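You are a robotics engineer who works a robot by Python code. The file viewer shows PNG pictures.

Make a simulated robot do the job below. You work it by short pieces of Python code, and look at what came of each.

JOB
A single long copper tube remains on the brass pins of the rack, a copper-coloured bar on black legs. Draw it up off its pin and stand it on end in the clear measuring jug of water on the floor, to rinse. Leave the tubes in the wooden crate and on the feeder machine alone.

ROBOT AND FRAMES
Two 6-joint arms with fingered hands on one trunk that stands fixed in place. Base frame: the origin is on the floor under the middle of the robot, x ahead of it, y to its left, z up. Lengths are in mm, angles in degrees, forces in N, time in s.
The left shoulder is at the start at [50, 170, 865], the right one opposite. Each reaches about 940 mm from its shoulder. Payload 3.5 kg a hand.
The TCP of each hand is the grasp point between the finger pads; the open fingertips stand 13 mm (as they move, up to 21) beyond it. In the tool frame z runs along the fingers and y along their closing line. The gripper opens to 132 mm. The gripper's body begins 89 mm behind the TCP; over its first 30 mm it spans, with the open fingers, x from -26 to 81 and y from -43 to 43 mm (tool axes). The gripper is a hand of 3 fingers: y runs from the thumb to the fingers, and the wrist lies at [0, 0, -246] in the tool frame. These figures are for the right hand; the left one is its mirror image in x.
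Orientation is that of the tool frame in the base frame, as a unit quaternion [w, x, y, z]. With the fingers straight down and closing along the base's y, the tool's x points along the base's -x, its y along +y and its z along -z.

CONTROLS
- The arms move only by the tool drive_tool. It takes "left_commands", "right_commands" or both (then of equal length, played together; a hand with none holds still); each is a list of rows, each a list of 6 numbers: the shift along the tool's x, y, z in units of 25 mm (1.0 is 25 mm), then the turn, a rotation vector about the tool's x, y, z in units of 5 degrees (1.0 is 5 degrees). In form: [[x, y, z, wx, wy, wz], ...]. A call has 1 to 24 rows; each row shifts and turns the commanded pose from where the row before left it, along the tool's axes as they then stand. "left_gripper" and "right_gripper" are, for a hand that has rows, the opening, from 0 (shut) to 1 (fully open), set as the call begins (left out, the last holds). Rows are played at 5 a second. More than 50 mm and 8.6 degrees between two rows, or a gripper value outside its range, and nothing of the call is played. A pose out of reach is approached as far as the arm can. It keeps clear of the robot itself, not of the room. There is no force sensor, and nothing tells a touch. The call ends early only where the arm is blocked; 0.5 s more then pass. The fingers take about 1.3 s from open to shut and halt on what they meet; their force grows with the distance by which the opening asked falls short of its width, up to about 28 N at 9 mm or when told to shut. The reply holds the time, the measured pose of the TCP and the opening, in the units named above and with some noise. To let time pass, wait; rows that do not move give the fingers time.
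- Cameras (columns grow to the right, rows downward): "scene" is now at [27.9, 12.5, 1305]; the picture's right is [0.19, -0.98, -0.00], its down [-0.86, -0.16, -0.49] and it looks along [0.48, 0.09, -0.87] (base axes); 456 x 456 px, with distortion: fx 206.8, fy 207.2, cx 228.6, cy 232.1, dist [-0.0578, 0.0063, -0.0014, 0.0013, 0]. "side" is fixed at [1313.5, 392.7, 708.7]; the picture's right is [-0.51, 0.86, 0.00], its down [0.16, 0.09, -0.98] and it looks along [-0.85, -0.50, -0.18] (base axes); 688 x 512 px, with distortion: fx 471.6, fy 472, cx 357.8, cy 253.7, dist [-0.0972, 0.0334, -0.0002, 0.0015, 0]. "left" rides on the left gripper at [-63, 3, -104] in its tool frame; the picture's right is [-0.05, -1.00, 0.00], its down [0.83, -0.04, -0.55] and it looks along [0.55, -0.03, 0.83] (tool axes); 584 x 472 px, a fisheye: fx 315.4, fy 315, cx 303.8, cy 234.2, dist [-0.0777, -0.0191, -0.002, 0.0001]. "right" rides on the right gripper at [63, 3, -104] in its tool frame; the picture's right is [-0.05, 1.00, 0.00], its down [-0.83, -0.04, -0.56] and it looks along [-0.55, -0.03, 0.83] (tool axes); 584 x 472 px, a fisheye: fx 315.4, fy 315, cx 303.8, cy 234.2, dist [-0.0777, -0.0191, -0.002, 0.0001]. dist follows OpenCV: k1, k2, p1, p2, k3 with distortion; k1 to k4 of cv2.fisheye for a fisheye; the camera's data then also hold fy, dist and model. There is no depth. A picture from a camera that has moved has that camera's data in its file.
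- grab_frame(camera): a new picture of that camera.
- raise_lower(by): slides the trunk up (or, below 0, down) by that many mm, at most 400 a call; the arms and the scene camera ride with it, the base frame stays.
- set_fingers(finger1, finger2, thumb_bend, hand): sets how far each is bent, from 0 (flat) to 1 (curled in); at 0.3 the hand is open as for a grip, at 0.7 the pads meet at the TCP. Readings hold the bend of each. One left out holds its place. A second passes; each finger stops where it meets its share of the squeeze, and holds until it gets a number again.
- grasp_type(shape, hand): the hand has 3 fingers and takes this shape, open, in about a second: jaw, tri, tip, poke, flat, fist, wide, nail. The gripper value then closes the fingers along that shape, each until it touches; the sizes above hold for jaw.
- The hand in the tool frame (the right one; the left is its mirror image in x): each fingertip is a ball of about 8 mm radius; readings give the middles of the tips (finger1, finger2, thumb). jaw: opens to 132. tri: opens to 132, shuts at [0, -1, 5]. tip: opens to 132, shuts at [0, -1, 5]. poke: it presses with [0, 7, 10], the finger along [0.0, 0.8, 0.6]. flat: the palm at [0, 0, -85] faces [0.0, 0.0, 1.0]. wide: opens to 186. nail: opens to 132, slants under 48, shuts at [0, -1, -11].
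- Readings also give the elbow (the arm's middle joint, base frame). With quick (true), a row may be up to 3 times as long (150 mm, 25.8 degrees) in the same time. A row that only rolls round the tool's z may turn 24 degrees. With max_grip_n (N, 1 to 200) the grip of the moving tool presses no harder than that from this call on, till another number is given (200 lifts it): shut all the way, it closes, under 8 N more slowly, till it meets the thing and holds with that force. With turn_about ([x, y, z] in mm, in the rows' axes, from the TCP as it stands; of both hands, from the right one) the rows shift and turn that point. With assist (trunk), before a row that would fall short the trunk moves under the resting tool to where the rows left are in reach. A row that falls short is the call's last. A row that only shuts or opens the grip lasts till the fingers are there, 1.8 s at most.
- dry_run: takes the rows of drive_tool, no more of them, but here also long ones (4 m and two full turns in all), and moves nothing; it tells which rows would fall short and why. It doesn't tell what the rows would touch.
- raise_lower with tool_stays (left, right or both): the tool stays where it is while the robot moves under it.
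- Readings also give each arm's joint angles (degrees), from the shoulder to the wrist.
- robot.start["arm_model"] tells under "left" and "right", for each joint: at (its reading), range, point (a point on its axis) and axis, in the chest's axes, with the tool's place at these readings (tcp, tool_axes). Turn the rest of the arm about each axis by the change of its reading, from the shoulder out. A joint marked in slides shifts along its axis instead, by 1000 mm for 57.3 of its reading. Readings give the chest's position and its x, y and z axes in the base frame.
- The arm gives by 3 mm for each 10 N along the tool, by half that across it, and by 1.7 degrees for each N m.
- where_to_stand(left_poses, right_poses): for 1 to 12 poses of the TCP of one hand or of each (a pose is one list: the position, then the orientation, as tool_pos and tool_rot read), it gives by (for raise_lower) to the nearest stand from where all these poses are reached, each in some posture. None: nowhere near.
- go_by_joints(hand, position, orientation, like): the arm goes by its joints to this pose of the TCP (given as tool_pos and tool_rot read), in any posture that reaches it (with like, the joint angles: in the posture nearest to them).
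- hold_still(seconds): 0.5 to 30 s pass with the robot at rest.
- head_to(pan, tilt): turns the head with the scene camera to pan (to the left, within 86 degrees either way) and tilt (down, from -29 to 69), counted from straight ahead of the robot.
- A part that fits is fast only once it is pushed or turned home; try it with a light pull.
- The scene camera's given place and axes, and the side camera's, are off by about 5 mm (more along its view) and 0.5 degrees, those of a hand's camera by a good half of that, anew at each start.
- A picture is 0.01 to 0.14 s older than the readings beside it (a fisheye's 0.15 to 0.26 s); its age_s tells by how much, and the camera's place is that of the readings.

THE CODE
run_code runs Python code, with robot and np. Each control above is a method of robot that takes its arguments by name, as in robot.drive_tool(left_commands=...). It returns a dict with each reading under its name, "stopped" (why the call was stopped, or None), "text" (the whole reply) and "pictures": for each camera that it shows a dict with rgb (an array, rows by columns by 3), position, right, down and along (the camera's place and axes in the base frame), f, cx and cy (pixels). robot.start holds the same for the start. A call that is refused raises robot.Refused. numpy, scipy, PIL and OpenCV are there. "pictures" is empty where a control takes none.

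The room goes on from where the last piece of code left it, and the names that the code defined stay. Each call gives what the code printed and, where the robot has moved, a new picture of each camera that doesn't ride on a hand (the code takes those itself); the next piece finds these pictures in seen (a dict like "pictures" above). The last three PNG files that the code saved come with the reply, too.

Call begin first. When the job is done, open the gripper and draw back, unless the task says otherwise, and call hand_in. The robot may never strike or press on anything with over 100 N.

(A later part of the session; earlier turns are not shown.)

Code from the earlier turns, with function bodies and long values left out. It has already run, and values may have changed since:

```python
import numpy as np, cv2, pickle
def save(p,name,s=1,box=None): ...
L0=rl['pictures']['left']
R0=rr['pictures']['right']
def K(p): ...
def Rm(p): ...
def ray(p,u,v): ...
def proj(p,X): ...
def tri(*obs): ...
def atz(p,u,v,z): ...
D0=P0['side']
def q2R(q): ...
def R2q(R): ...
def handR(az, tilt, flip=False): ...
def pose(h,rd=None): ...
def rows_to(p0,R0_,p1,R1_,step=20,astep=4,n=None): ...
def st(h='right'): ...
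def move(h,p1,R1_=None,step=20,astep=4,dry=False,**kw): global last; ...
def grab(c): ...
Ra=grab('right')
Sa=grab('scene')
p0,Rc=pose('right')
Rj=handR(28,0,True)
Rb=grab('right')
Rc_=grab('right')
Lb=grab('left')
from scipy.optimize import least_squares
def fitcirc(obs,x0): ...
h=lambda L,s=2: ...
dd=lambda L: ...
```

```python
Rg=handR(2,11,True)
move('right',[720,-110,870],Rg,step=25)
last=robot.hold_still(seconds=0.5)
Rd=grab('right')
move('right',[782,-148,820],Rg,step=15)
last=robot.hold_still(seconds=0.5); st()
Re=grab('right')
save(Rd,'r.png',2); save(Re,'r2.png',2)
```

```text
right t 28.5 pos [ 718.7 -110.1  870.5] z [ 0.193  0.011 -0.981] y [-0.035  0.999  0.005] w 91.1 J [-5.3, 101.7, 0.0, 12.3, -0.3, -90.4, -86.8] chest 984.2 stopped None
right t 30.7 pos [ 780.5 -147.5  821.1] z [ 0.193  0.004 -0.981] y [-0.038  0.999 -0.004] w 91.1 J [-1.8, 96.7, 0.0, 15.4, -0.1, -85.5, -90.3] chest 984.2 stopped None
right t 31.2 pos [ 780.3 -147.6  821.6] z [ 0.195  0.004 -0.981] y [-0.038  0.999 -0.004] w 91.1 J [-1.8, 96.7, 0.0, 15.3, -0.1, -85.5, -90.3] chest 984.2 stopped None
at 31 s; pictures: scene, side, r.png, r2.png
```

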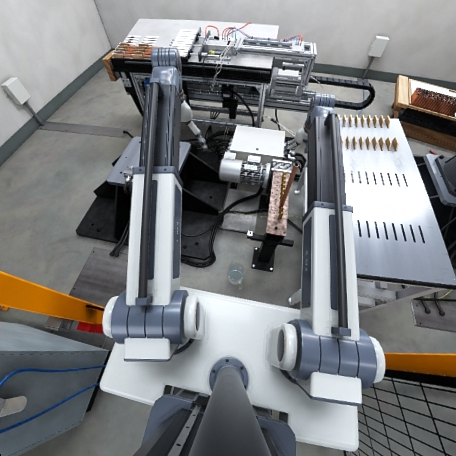

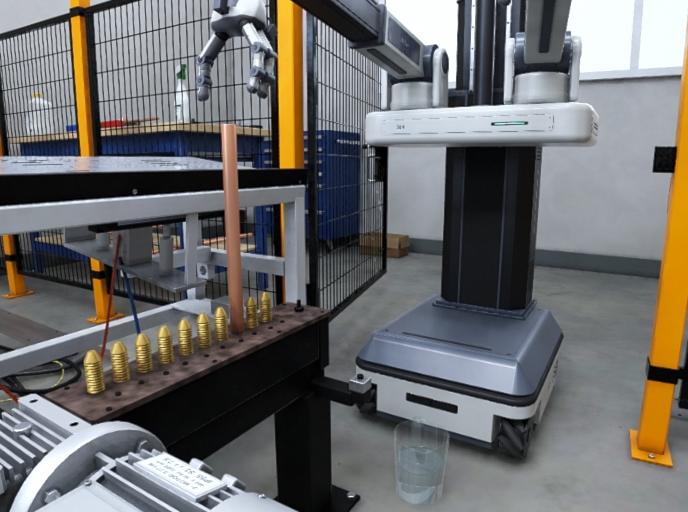

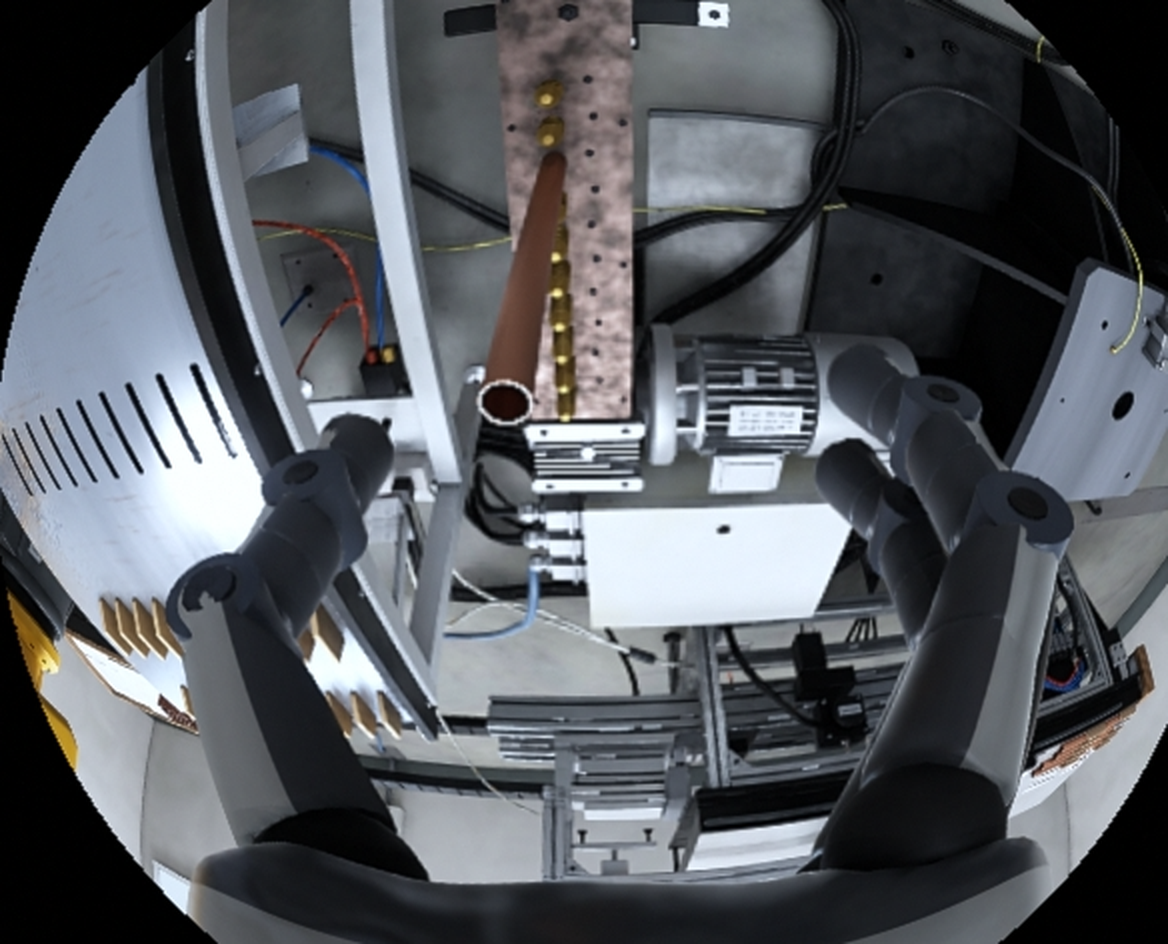

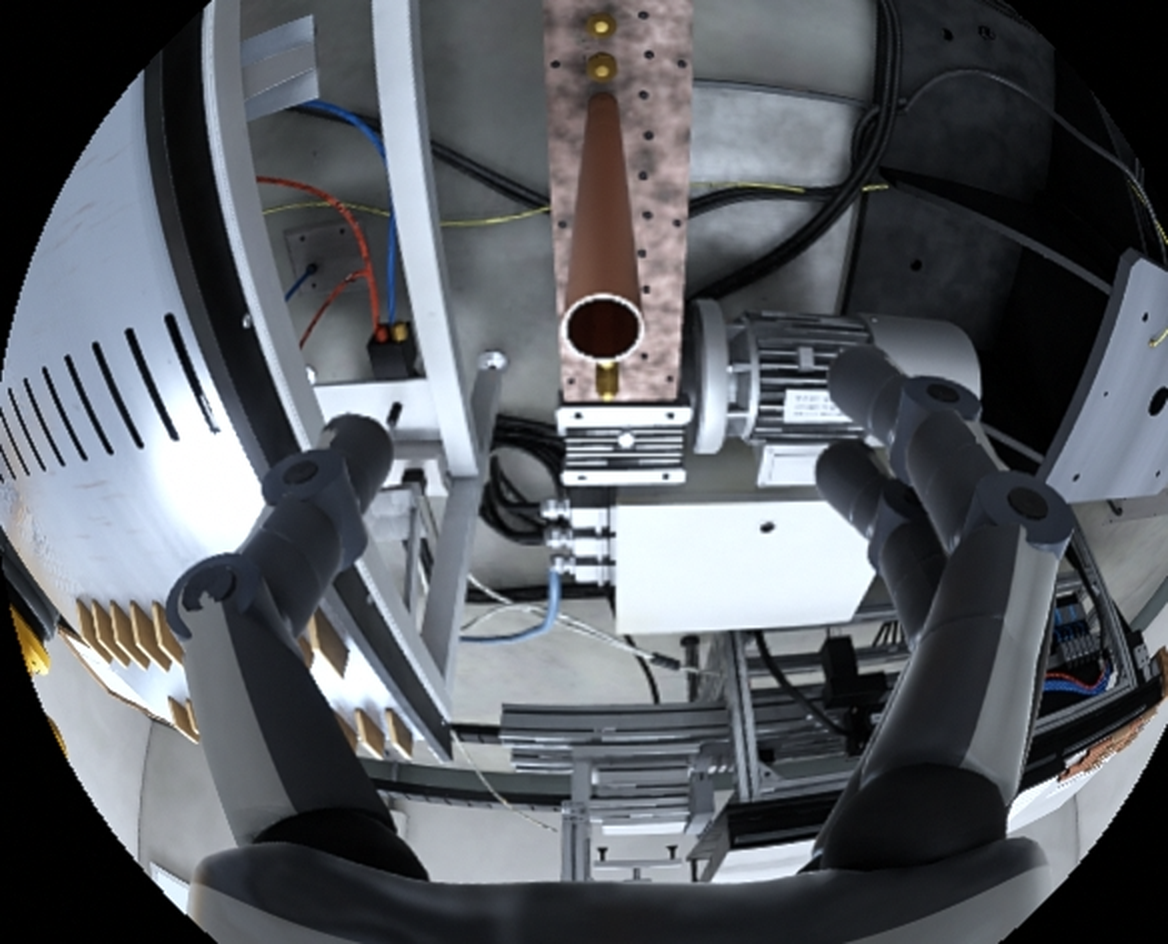

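```python
a=h([(504.5,401.5)])[0]; b=h([(603.5,327.5)])[0]
print(tri((Rd,*a),(Re,*b)),tri((Rd,*a),(Re,*b),(D0,228.5,124.5)),tri((Re,*b),(D0,228.5,124.5)))
print('dia',np.linalg.norm(atz(Re,564/2,328/2,770)-atz(Re,643/2,327/2,770)))
print('base',atz(Re,602/2,106/2,438),atz(Rd,552/2,164/2,438))
p,R=pose('right'); tips=np.array(last['right_fingertips'])@R.T+p
print(last['right_fingertips'],(proj(Re,tips)+.5)*2-.5)
print(proj(last and grab('side'),tips))
save(Re,'r.png',6,(150,160,460,270))
save(grab('side'),'d.png',6,(180,50,300,150))
```

```text
(array([ 785.1, -147.4,  775.2]), [0.2, 0.2]) (array([ 786.2, -147.1,  772.3]), [1.3, 0.8, 2.0]) (array([ 786.1, -146.5,  771.7]), [1.4, 1.4])
dia 21.000238093888363
base [ 791.1 -148.4  438. ] [ 792.4 -151.1  438. ]
[[11.9, 53.9, 5.1], [-12.1, 53.6, 5.4], [-0.4, -54.8, 3.1]] [[864.33652725 360.63792334]
 [847.68943919 459.02099587]
 [347.84549884 441.22538287]]
[[261.13131533  93.79881783]
 [250.26352439  88.64789096]
 [202.63555951  95.65309052]]
at 31 s; pictures: r.png, d.png
```

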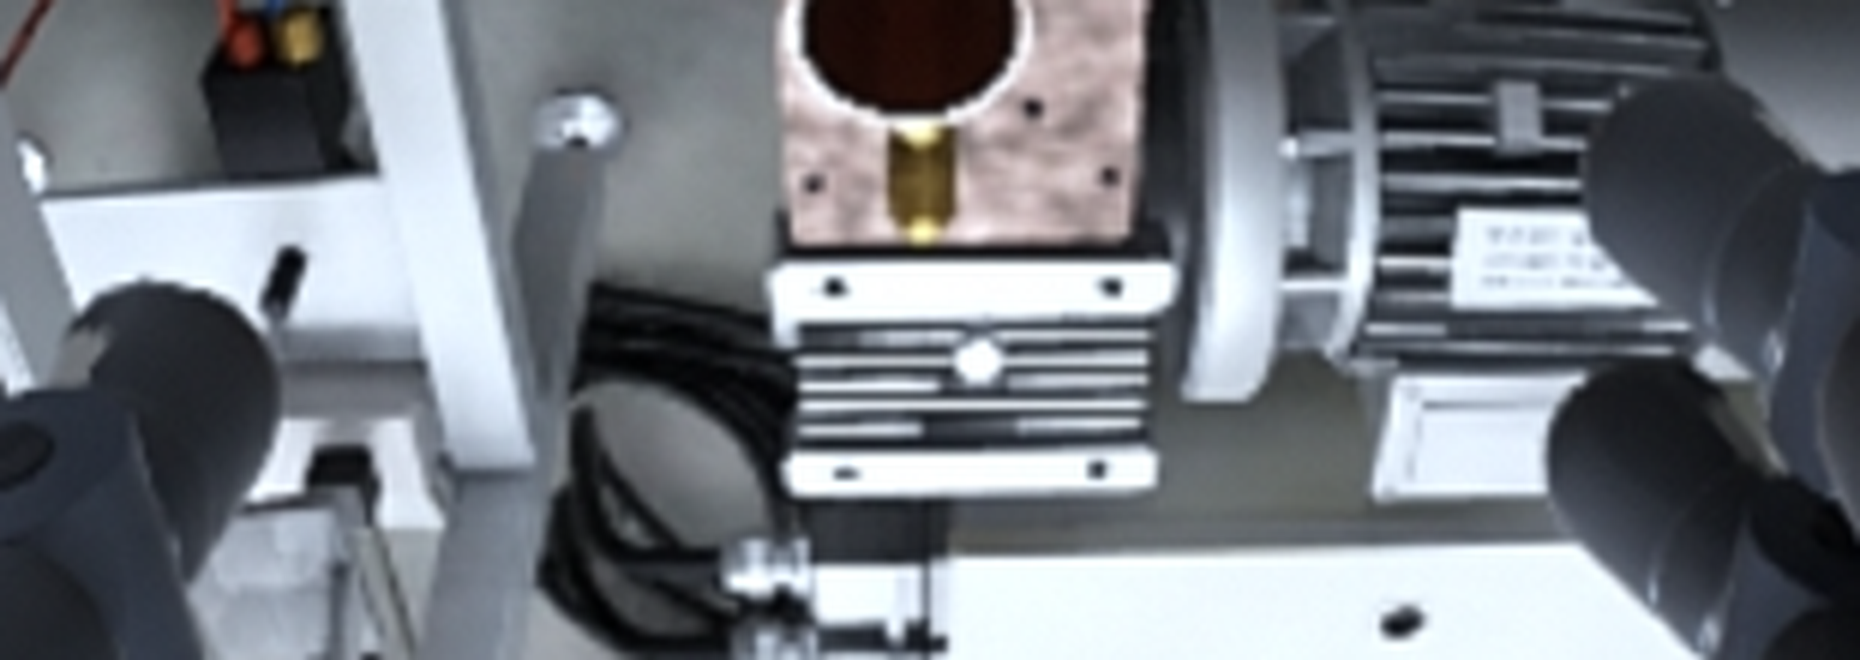

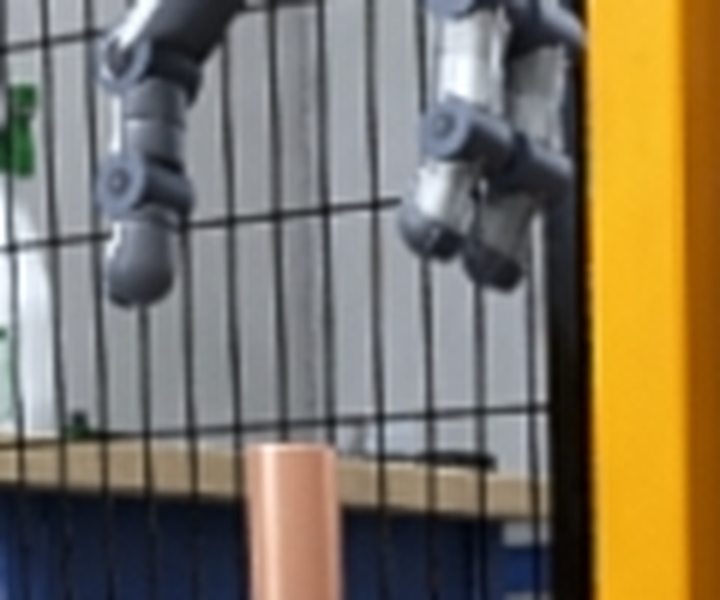

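```python
move('right',[782.5,-147.5,790],Rg,step=10,right_gripper=0.45)
last=robot.hold_still(seconds=0.5); st()
move('right',[782.5,-147.5,742],Rg,step=8)
last=robot.hold_still(seconds=0.5); st()
Rf=grab('right'); Df=grab('side')
print(last['right_fingertips'])
save(Rf,'r.png',2); save(Df,'d.png',6,(170,70,300,190))
```

```text
right t 32.4 pos [ 783.6 -149.3  790.7] z [ 0.191  0.009 -0.982] y [-0.03   1.     0.003] w 56.8 J [-1.7, 94.1, 0.0, 15.3, 0.1, -83.0, -90.1] chest 984.2 stopped None
right t 32.9 pos [ 783.6 -149.   790.3] z [ 0.189  0.007 -0.982] y [-0.03   1.     0.001] w 59.3 J [-1.7, 94.1, 0.0, 15.3, 0.1, -83.0, -90.1] chest 984.2 stopped None
right t 34.6 pos [ 782.8 -147.   741.1] z [ 0.189  0.007 -0.982] y [-0.03   1.     0.001] w 59.6 J [-1.8, 90.0, 0.0, 15.2, 0.1, -78.9, -89.9] chest 984.2 stopped None
right t 35.1 pos [ 782.7 -147.1  741.2] z [ 0.189  0.007 -0.982] y [-0.03   1.     0.001] w 59.6 J [-1.8, 90.0, 0.0, 15.2, 0.1, -78.9, -89.9] chest 984.2 stopped None
[[12.2, 37.7, 4.8], [-12.4, 38.0, 5.0], [0.0, -39.4, 4.1]]
at 35 s; pictures: scene, side, r.png, d.png
```

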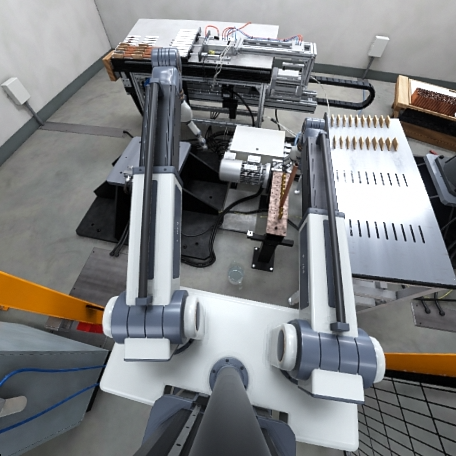

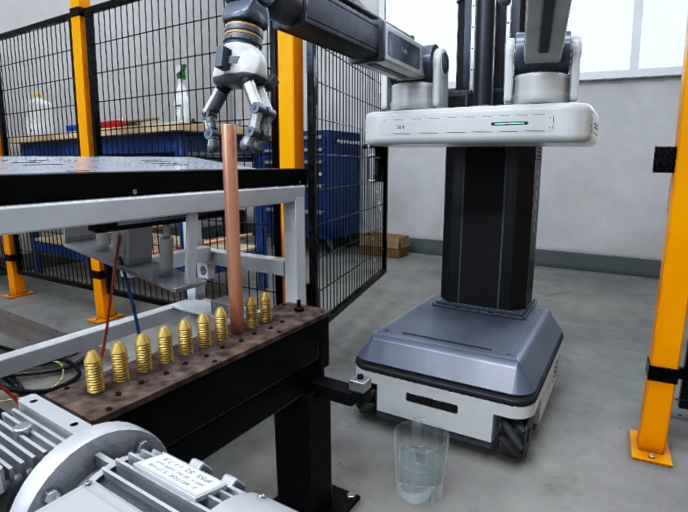

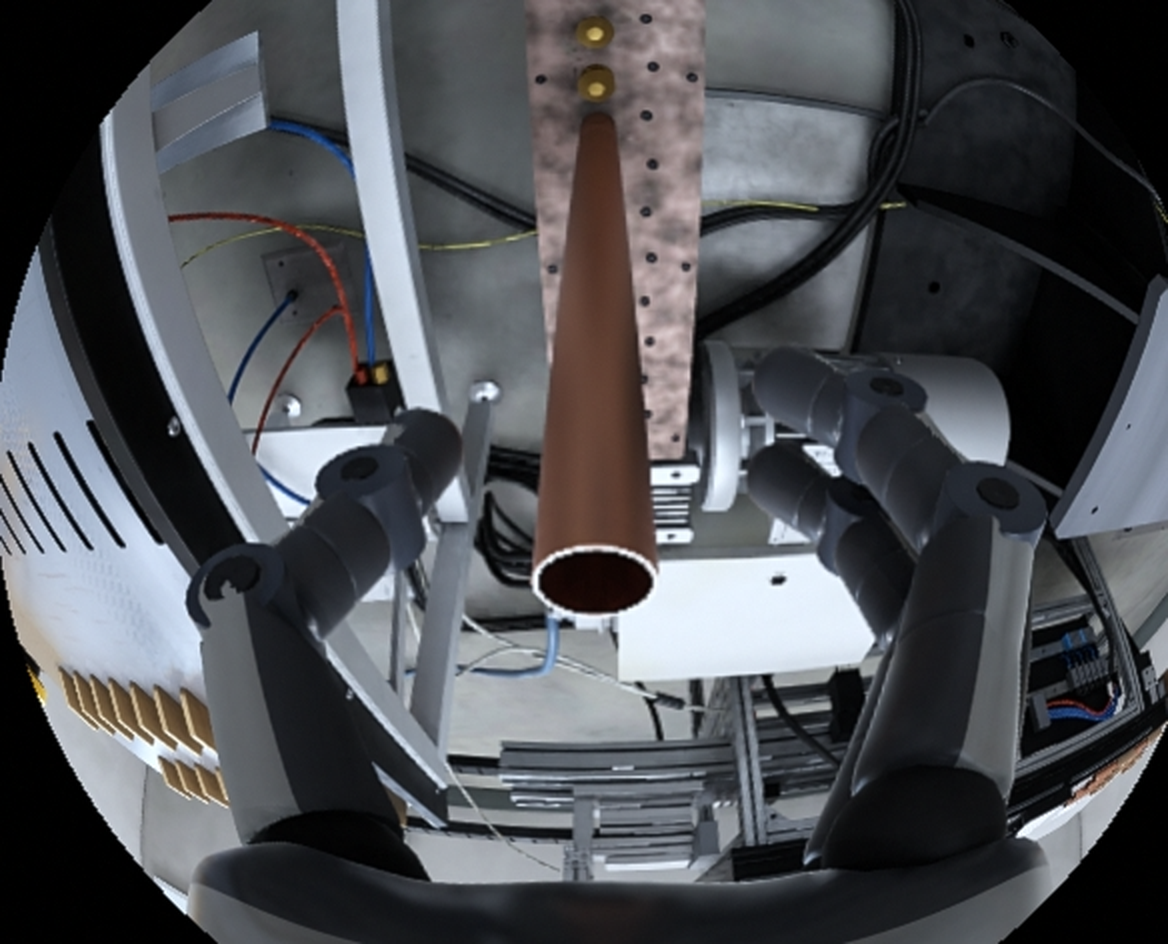

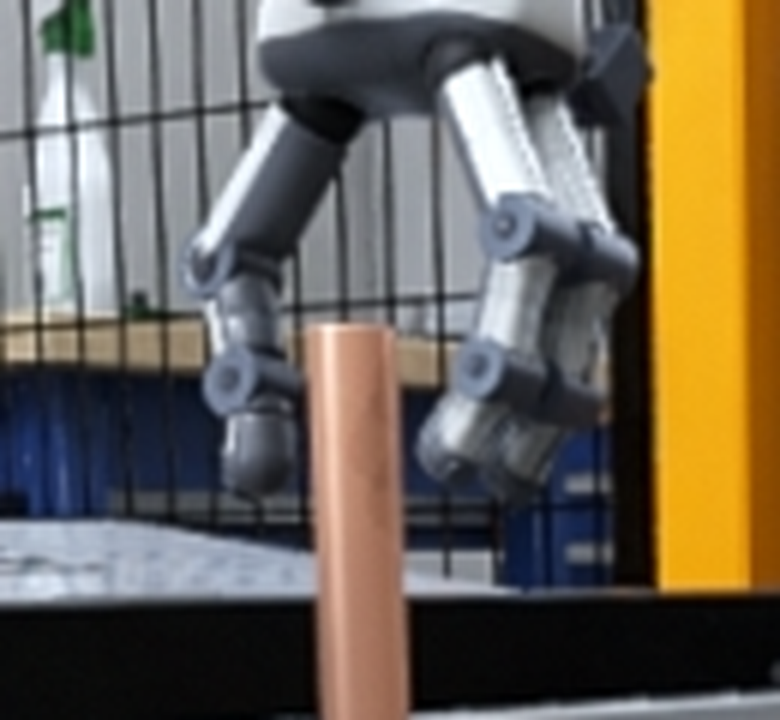

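```python
c=h([(594,580.5)])[0]
print(tri((Rf,*c),(Re,*b),(Rd,*a)), tri((Rf,*c),(Df,228.5,124.5)))
last=robot.drive_tool(right_commands=[[-0.04,-0.12,0,0,0,0],[0]*6,[0]*6],right_gripper=0.25); st()
last=robot.drive_tool(right_commands=[[0]*6]*8,right_gripper=0,max_grip_n=6); st()
last=robot.hold_still(seconds=1); st(); print(last['right_fingertips'],last['right_bend'])
Rg1=grab('right'); Dg=grab('side')
save(Rg1,'r.png',2); save(Dg,'d.png',6,(170,70,300,190))
```

```text
(array([ 786.9, -147.5,  772.6]), [0.4, 0.2, 0.5]) (array([ 785.3, -146.7,  772.1]), [1.2, 1.2])
right t 36.2 pos [ 783.4 -149.6  741.2] z [ 0.189  0.007 -0.982] y [-0.03   1.     0.001] w 31.0 J [-1.5, 90.1, 0.0, 15.2, 0.1, -79.0, -90.3] chest 984.2 stopped None
right t 38.5 pos [ 783.4 -149.6  741.1] z [ 0.189  0.007 -0.982] y [-0.03   1.     0.001] w 12.4 J [-1.5, 90.0, 0.0, 15.2, 0.2, -79.0, -90.3] chest 984.2 stopped None
right t 39.5 pos [ 783.4 -149.5  741.2] z [ 0.189  0.007 -0.982] y [-0.03   1.     0.001] w 11.9 J [-1.5, 90.0, 0.0, 15.2, 0.2, -79.0, -90.3] chest 984.2 stopped None
[[11.6, 14.4, 5.4], [-11.4, 16.6, 6.2], [-0.5, -14.8, 3.5]] [0.66, 0.65, 0.67]
at 40 s; pictures: scene, side, r.png, d.png
```

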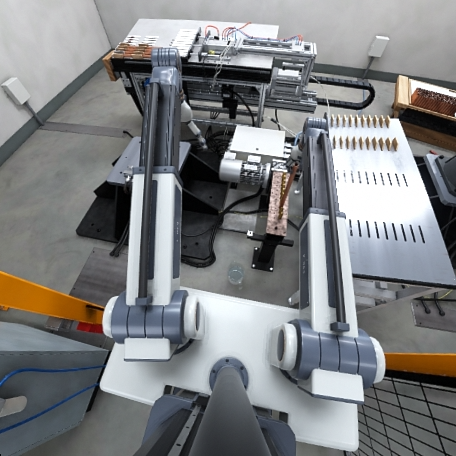

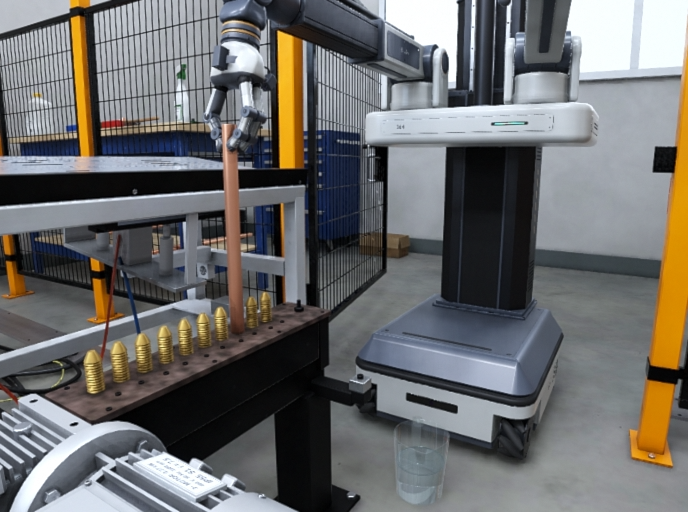

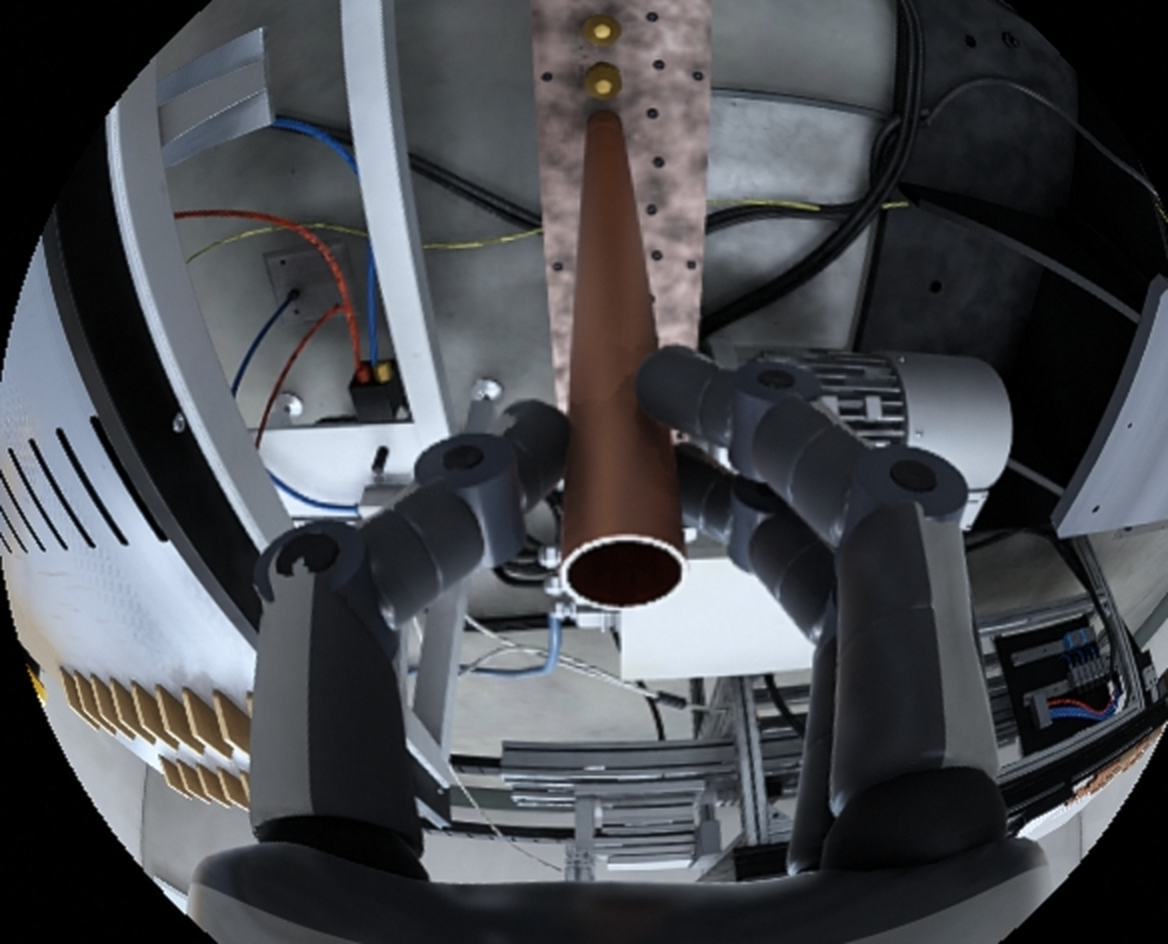

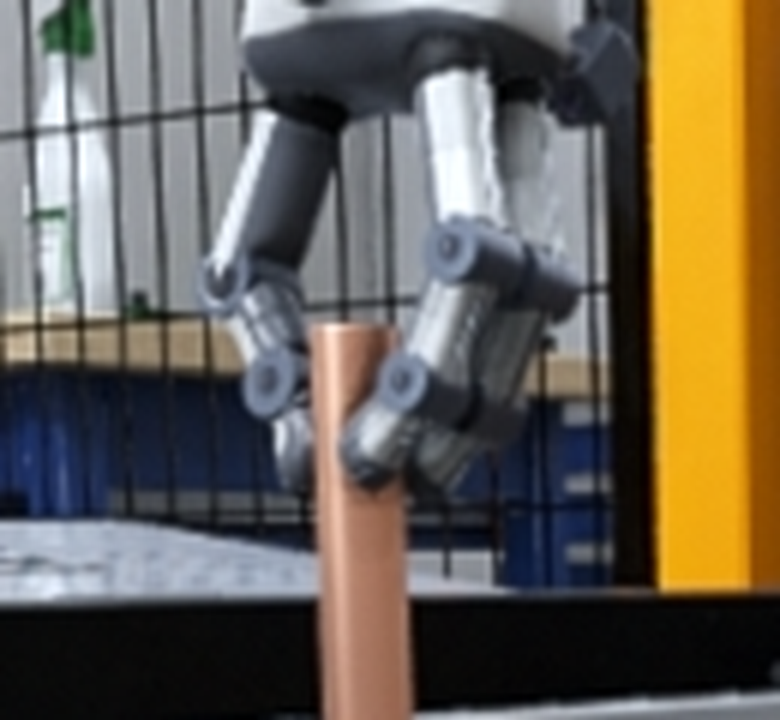

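```python
last=robot.drive_tool(right_commands=[[0]*6]*4,right_gripper=0,max_grip_n=24); st(); print(last['right_fingertips'])
def shift(hd,dv,step=5,**kw):
    p,R=pose(hd); move(hd,p+np.array(dv,float),R,step=step,**kw)
shift('right',[0,0,25],step=3)
last=robot.hold_still(seconds=0.5); print(last['right_fingertips'])
Rh=grab('right'); Dh=grab('side')
save(Rh,'r.png',1.5); save(Dh,'d.png',3,(150,50,330,370))
```

```text
right t 40.4 pos [ 783.3 -149.4  740.8] z [ 0.189  0.009 -0.982] y [-0.028  1.     0.003] w 11.6 J [-1.5, 90.0, 0.0, 15.2, 0.3, -79.1, -90.3] chest 984.2 stopped None
[[11.7, 13.4, 5.0], [-12.1, 15.3, 5.7], [0.0, -14.5, 3.7]]
right t 42.5 pos [ 784.  -150.1  767.9] z [ 0.189  0.009 -0.982] y [-0.028  1.     0.003] w 11.6 J [-1.5, 92.1, 0.0, 15.3, 0.3, -81.2, -90.2] chest 984.2 stopped None
[[11.7, 13.4, 5.0], [-12.1, 15.3, 5.7], [0.0, -14.5, 3.7]]
at 43 s; pictures: scene, side, r.png, d.png
```

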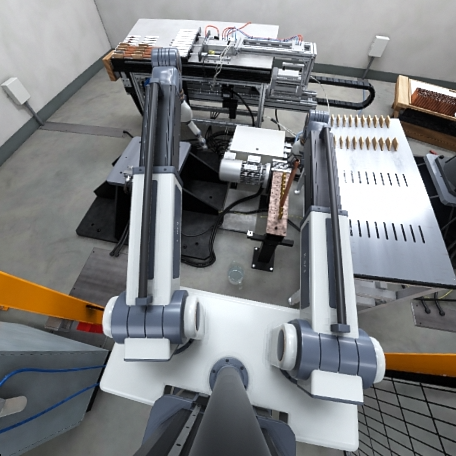

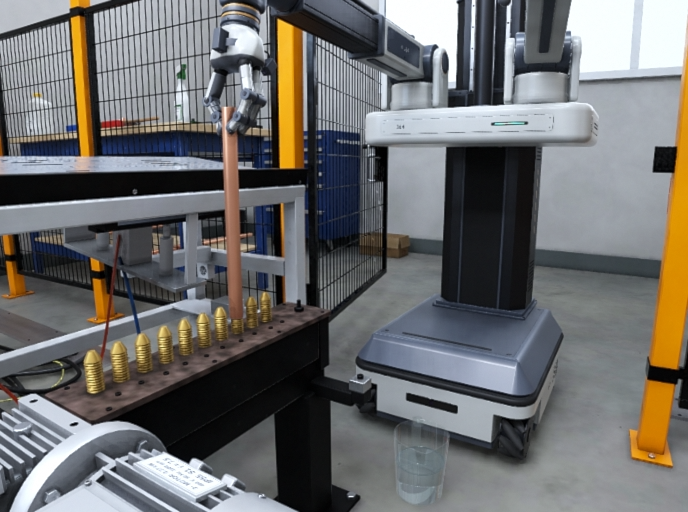

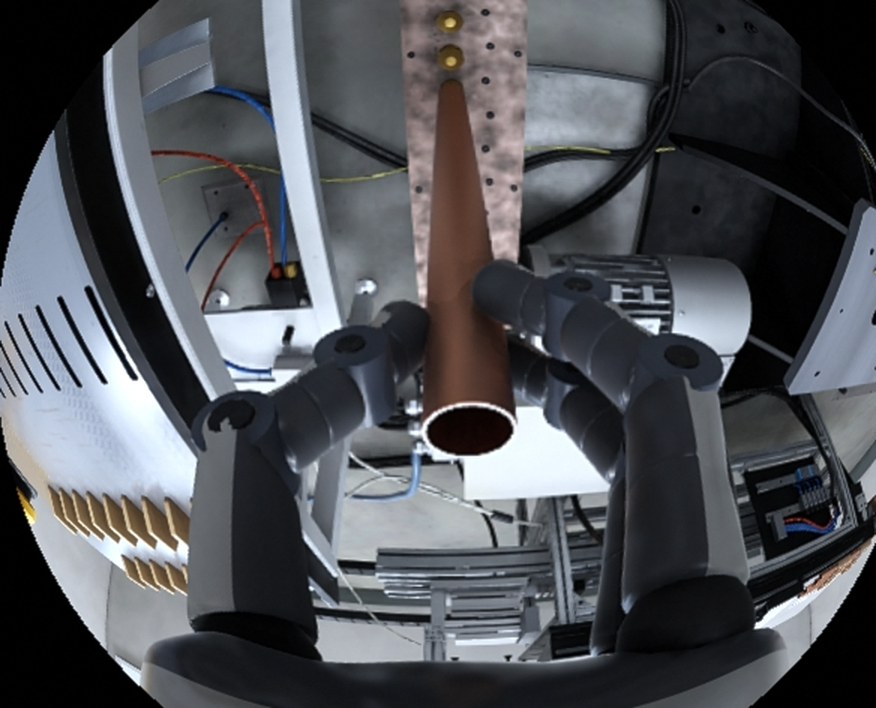

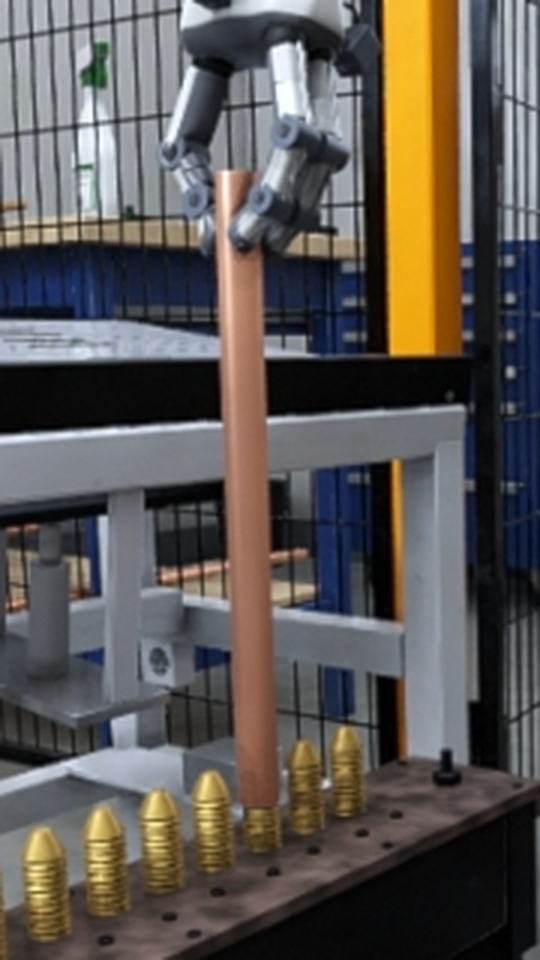

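```python
shift('right',[0,0,45],step=4)
shift('right',[0,0,55],step=8)
last=robot.hold_still(seconds=1); print(last['right_fingertips'])
Ri=grab('right'); Di=grab('side')
save(Ri,'r.png',1.5); save(Di,'d.png',3,(150,20,330,340))
```

```text
right t 45.7 pos [ 783.3 -149.7  811.5] z [ 0.191  0.009 -0.982] y [-0.03   1.     0.003] w 11.6 J [-1.5, 95.8, 0.0, 15.4, 0.1, -84.8, -90.3] chest 984.2 stopped None
right t 47.5 pos [ 783.7 -149.8  866.4] z [ 0.191  0.009 -0.982] y [-0.03   1.     0.003] w 11.6 J [-1.5, 100.3, 0.0, 15.8, 0.2, -89.3, -90.3] chest 984.2 stopped None
[[11.5, 11.5, 5.1], [-12.1, 15.3, 5.7], [0.0, -14.5, 3.7]]
at 48 s; pictures: scene, side, r.png, d.png
```

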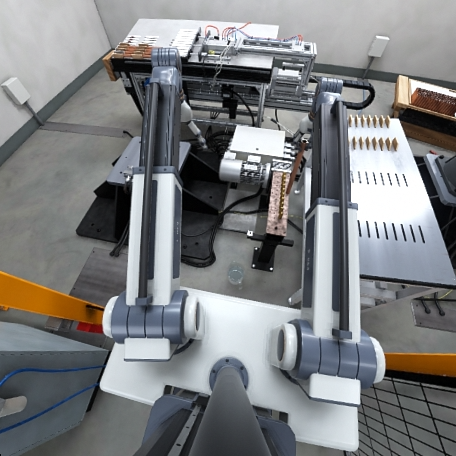

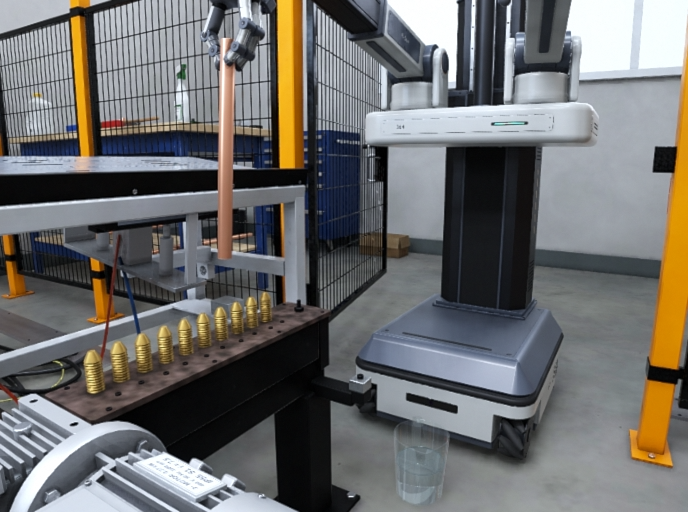

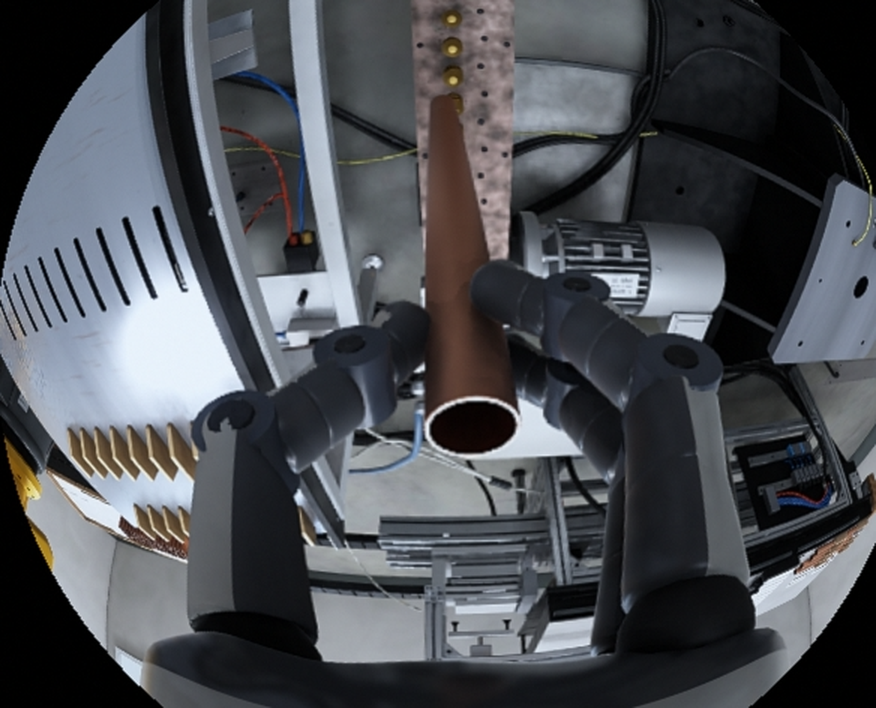

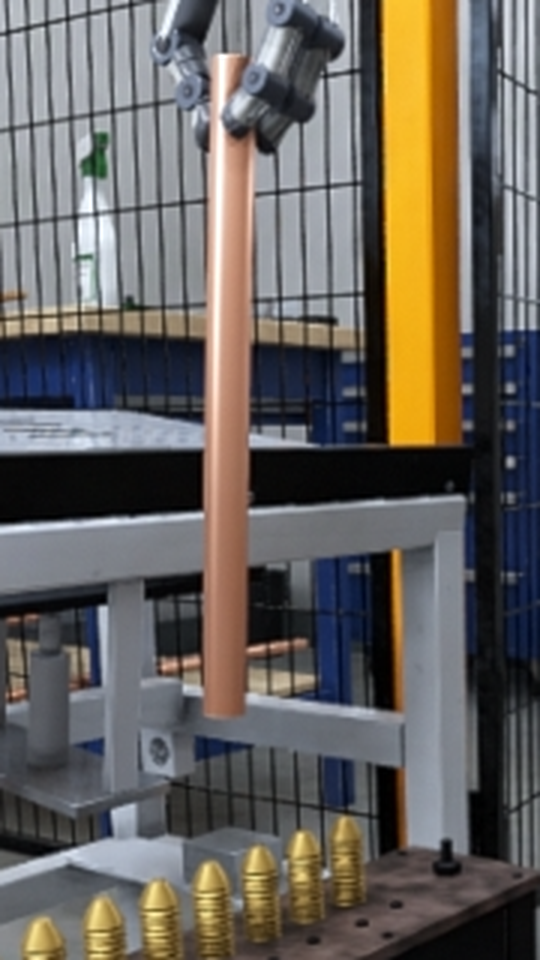

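```python
Rj=handR(28,8,True)
move('right',[480,55,866],Rj,dry=True)
move('right',[480,55,866],Rj,step=12)
last=robot.raise_lower(by=-200); st(); st('left'); print(last['right_fingertips'])
save(grab('right'),'r.png',1.5)
```

```text
every row is in reach
right fingertips at the last pose, as now bent (base frame): [[463.0, 59.0, 860.0], [483.0, 73.0, 863.0], [486.0, 42.0, 862.0]]
right t 56.0 pos [477.5  54.2 865.7] z [ 0.12   0.061 -0.991] y [-0.474  0.88  -0.003] w 10.9 J [-27.7, 105.7, 0.0, 2.6, -0.1, -97.8, -90.6] chest 984.2 stopped None
right t 59.1 pos [477.7  54.  665.1] z [ 0.12   0.061 -0.991] y [-0.474  0.88  -0.003] w 10.9 J [-27.7, 105.4, 0.0, 2.6, -0.1, -97.6, -90.6] chest 786.1 stopped None
left t 59.1 pos [612.8 289.7 743.9] z [-0.004  0.    -1.   ] y [0. 1. 0.] w 131.9 J [12.0, 109.7, 0.0, 10.9, 0.0, -109.7, 77.9] chest 786.1 stopped None
[[12.1, 10.4, 4.8], [-12.1, 13.9, 4.7], [0.0, -14.5, 3.7]]
at 59 s; pictures: scene, side, r.png
```

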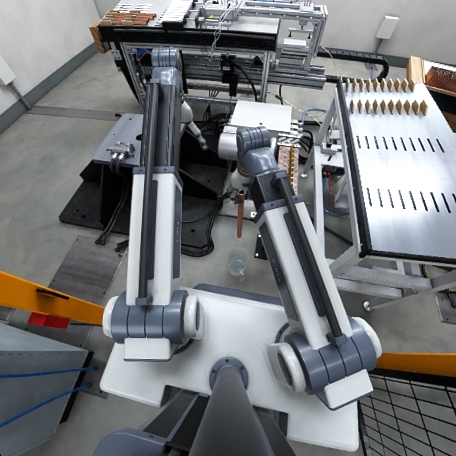

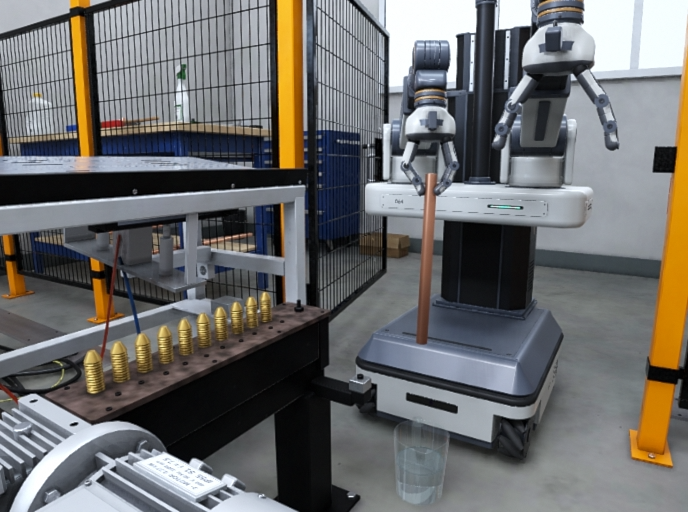

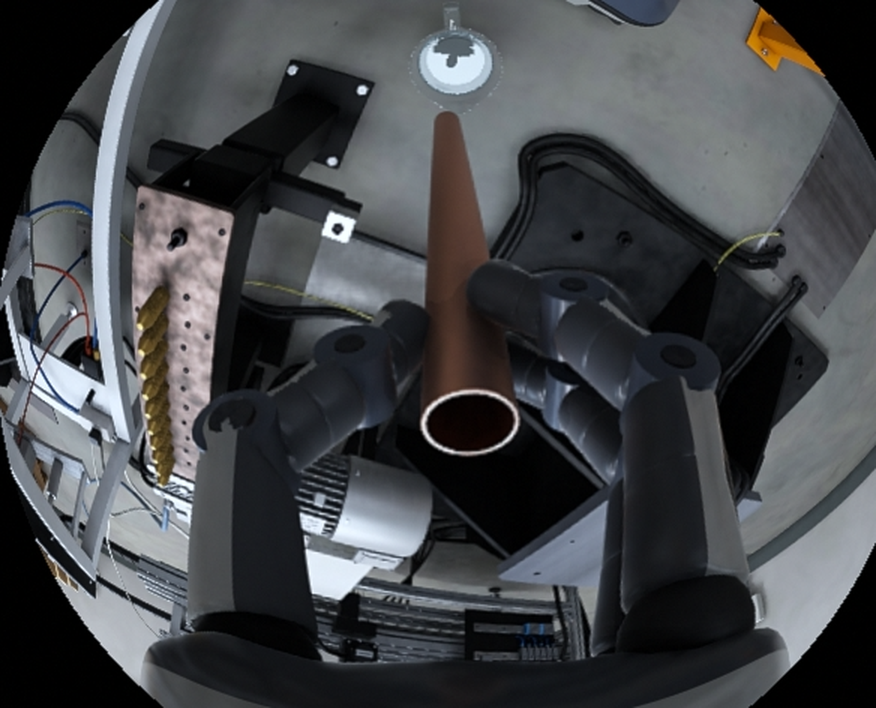

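```python
Rj=handR(28,3,True)
move('right',[467,51,560],Rj,step=10,astep=1)
RL=handR(-80,25,False)
move('left',[430,345,470],RL,dry=True)
move('left',[430,345,470],RL,step=20,astep=5)
last=robot.hold_still(seconds=1); st(); print(last['right_fingertips'])
Lj=grab('left');Rk=grab('right');Dj=grab('side')
save(Lj,'l.png',2);save(Rk,'r.png',1.5)
```

```text
right t 61.6 pos [467.5  50.4 560. ] z [ 0.043  0.025 -0.999] y [-0.473  0.881  0.002] w 11.0 J [-27.9, 92.5, 0.0, 2.2, 0.1, -89.5, -90.4] chest 786.0 stopped None
Traceback (most recent call last):
  File "code16", line 5, in <module>
    move('left',[430,345,470],RL,dry=True)
    ~~~~^^^^^^^^^^^^^^^^^^^^^^^^^^^^^^^^^^
  File "code4", line 24, in move
    print(robot.dry_run(**{h+'_commands':rows})['text']);return
          ~~~~~~~~~~~~~^^^^^^^^^^^^^^^^^^^^^^^^
Refused: the rows must be a list of 1 to 24 entries
at 62 s; pictures: scene, side
```

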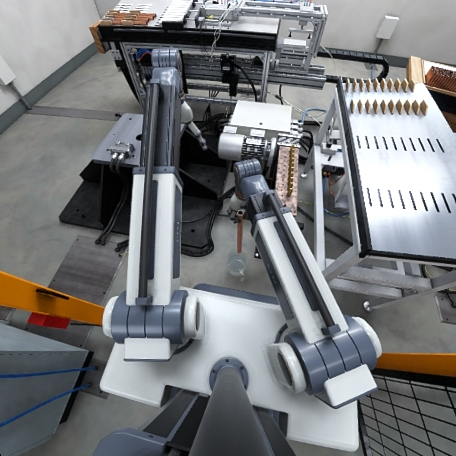

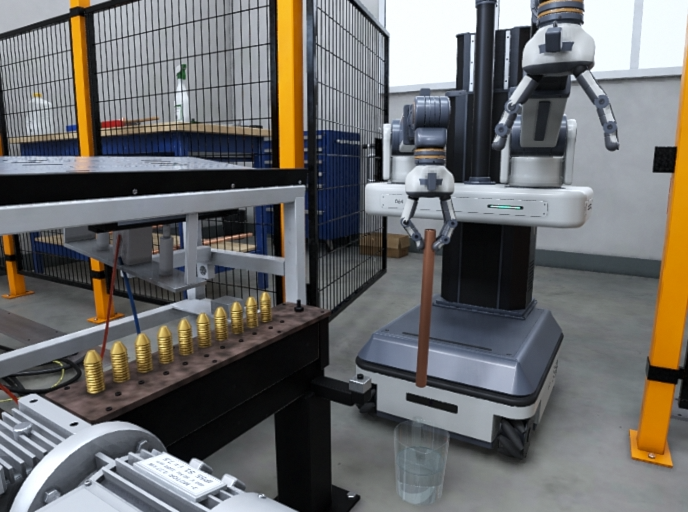

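```python
p0,Rc=pose('left')
dr=robot.dry_run(left_commands=rows_to(p0,Rc,[430,345,470],RL,25,6)); print(dr['text'])
if 'every row is in reach' in dr['text']:
    move('left',[430,345,470],RL,step=20,astep=5)
    last=robot.hold_still(seconds=1); st(); print(last['right_fingertips'])
    Lj=grab('left');Rk=grab('right');Dj=grab('side')
    save(Lj,'l.png',2);save(Rk,'r.png',1.5)
```

```text
every row is in reach
left fingertips at the last pose, as now bent (base frame): [[357.0, 341.0, 460.0], [361.0, 320.0, 470.0], [506.0, 357.0, 466.0]]
left t 66.4 pos [430.3 345.4 469.8] z [ 0.076 -0.416 -0.906] y [-0.985 -0.173 -0.004] w 131.9 J [37.6, 78.4, 0.0, 2.6, 22.2, -90.4, 150.1] chest 786.0 stopped None
right t 67.4 pos [467.3  50.5 560.4] z [ 0.043  0.025 -0.999] y [-0.471  0.882  0.002] w 10.7 J [-27.9, 92.5, 0.0, 2.2, 0.1, -89.5, -90.4] chest 786.0 stopped None
[[12.2, 10.7, 3.4], [-12.1, 13.9, 4.7], [0.0, -14.5, 3.7]]
at 67 s; pictures: scene, side, l.png, r.png
```

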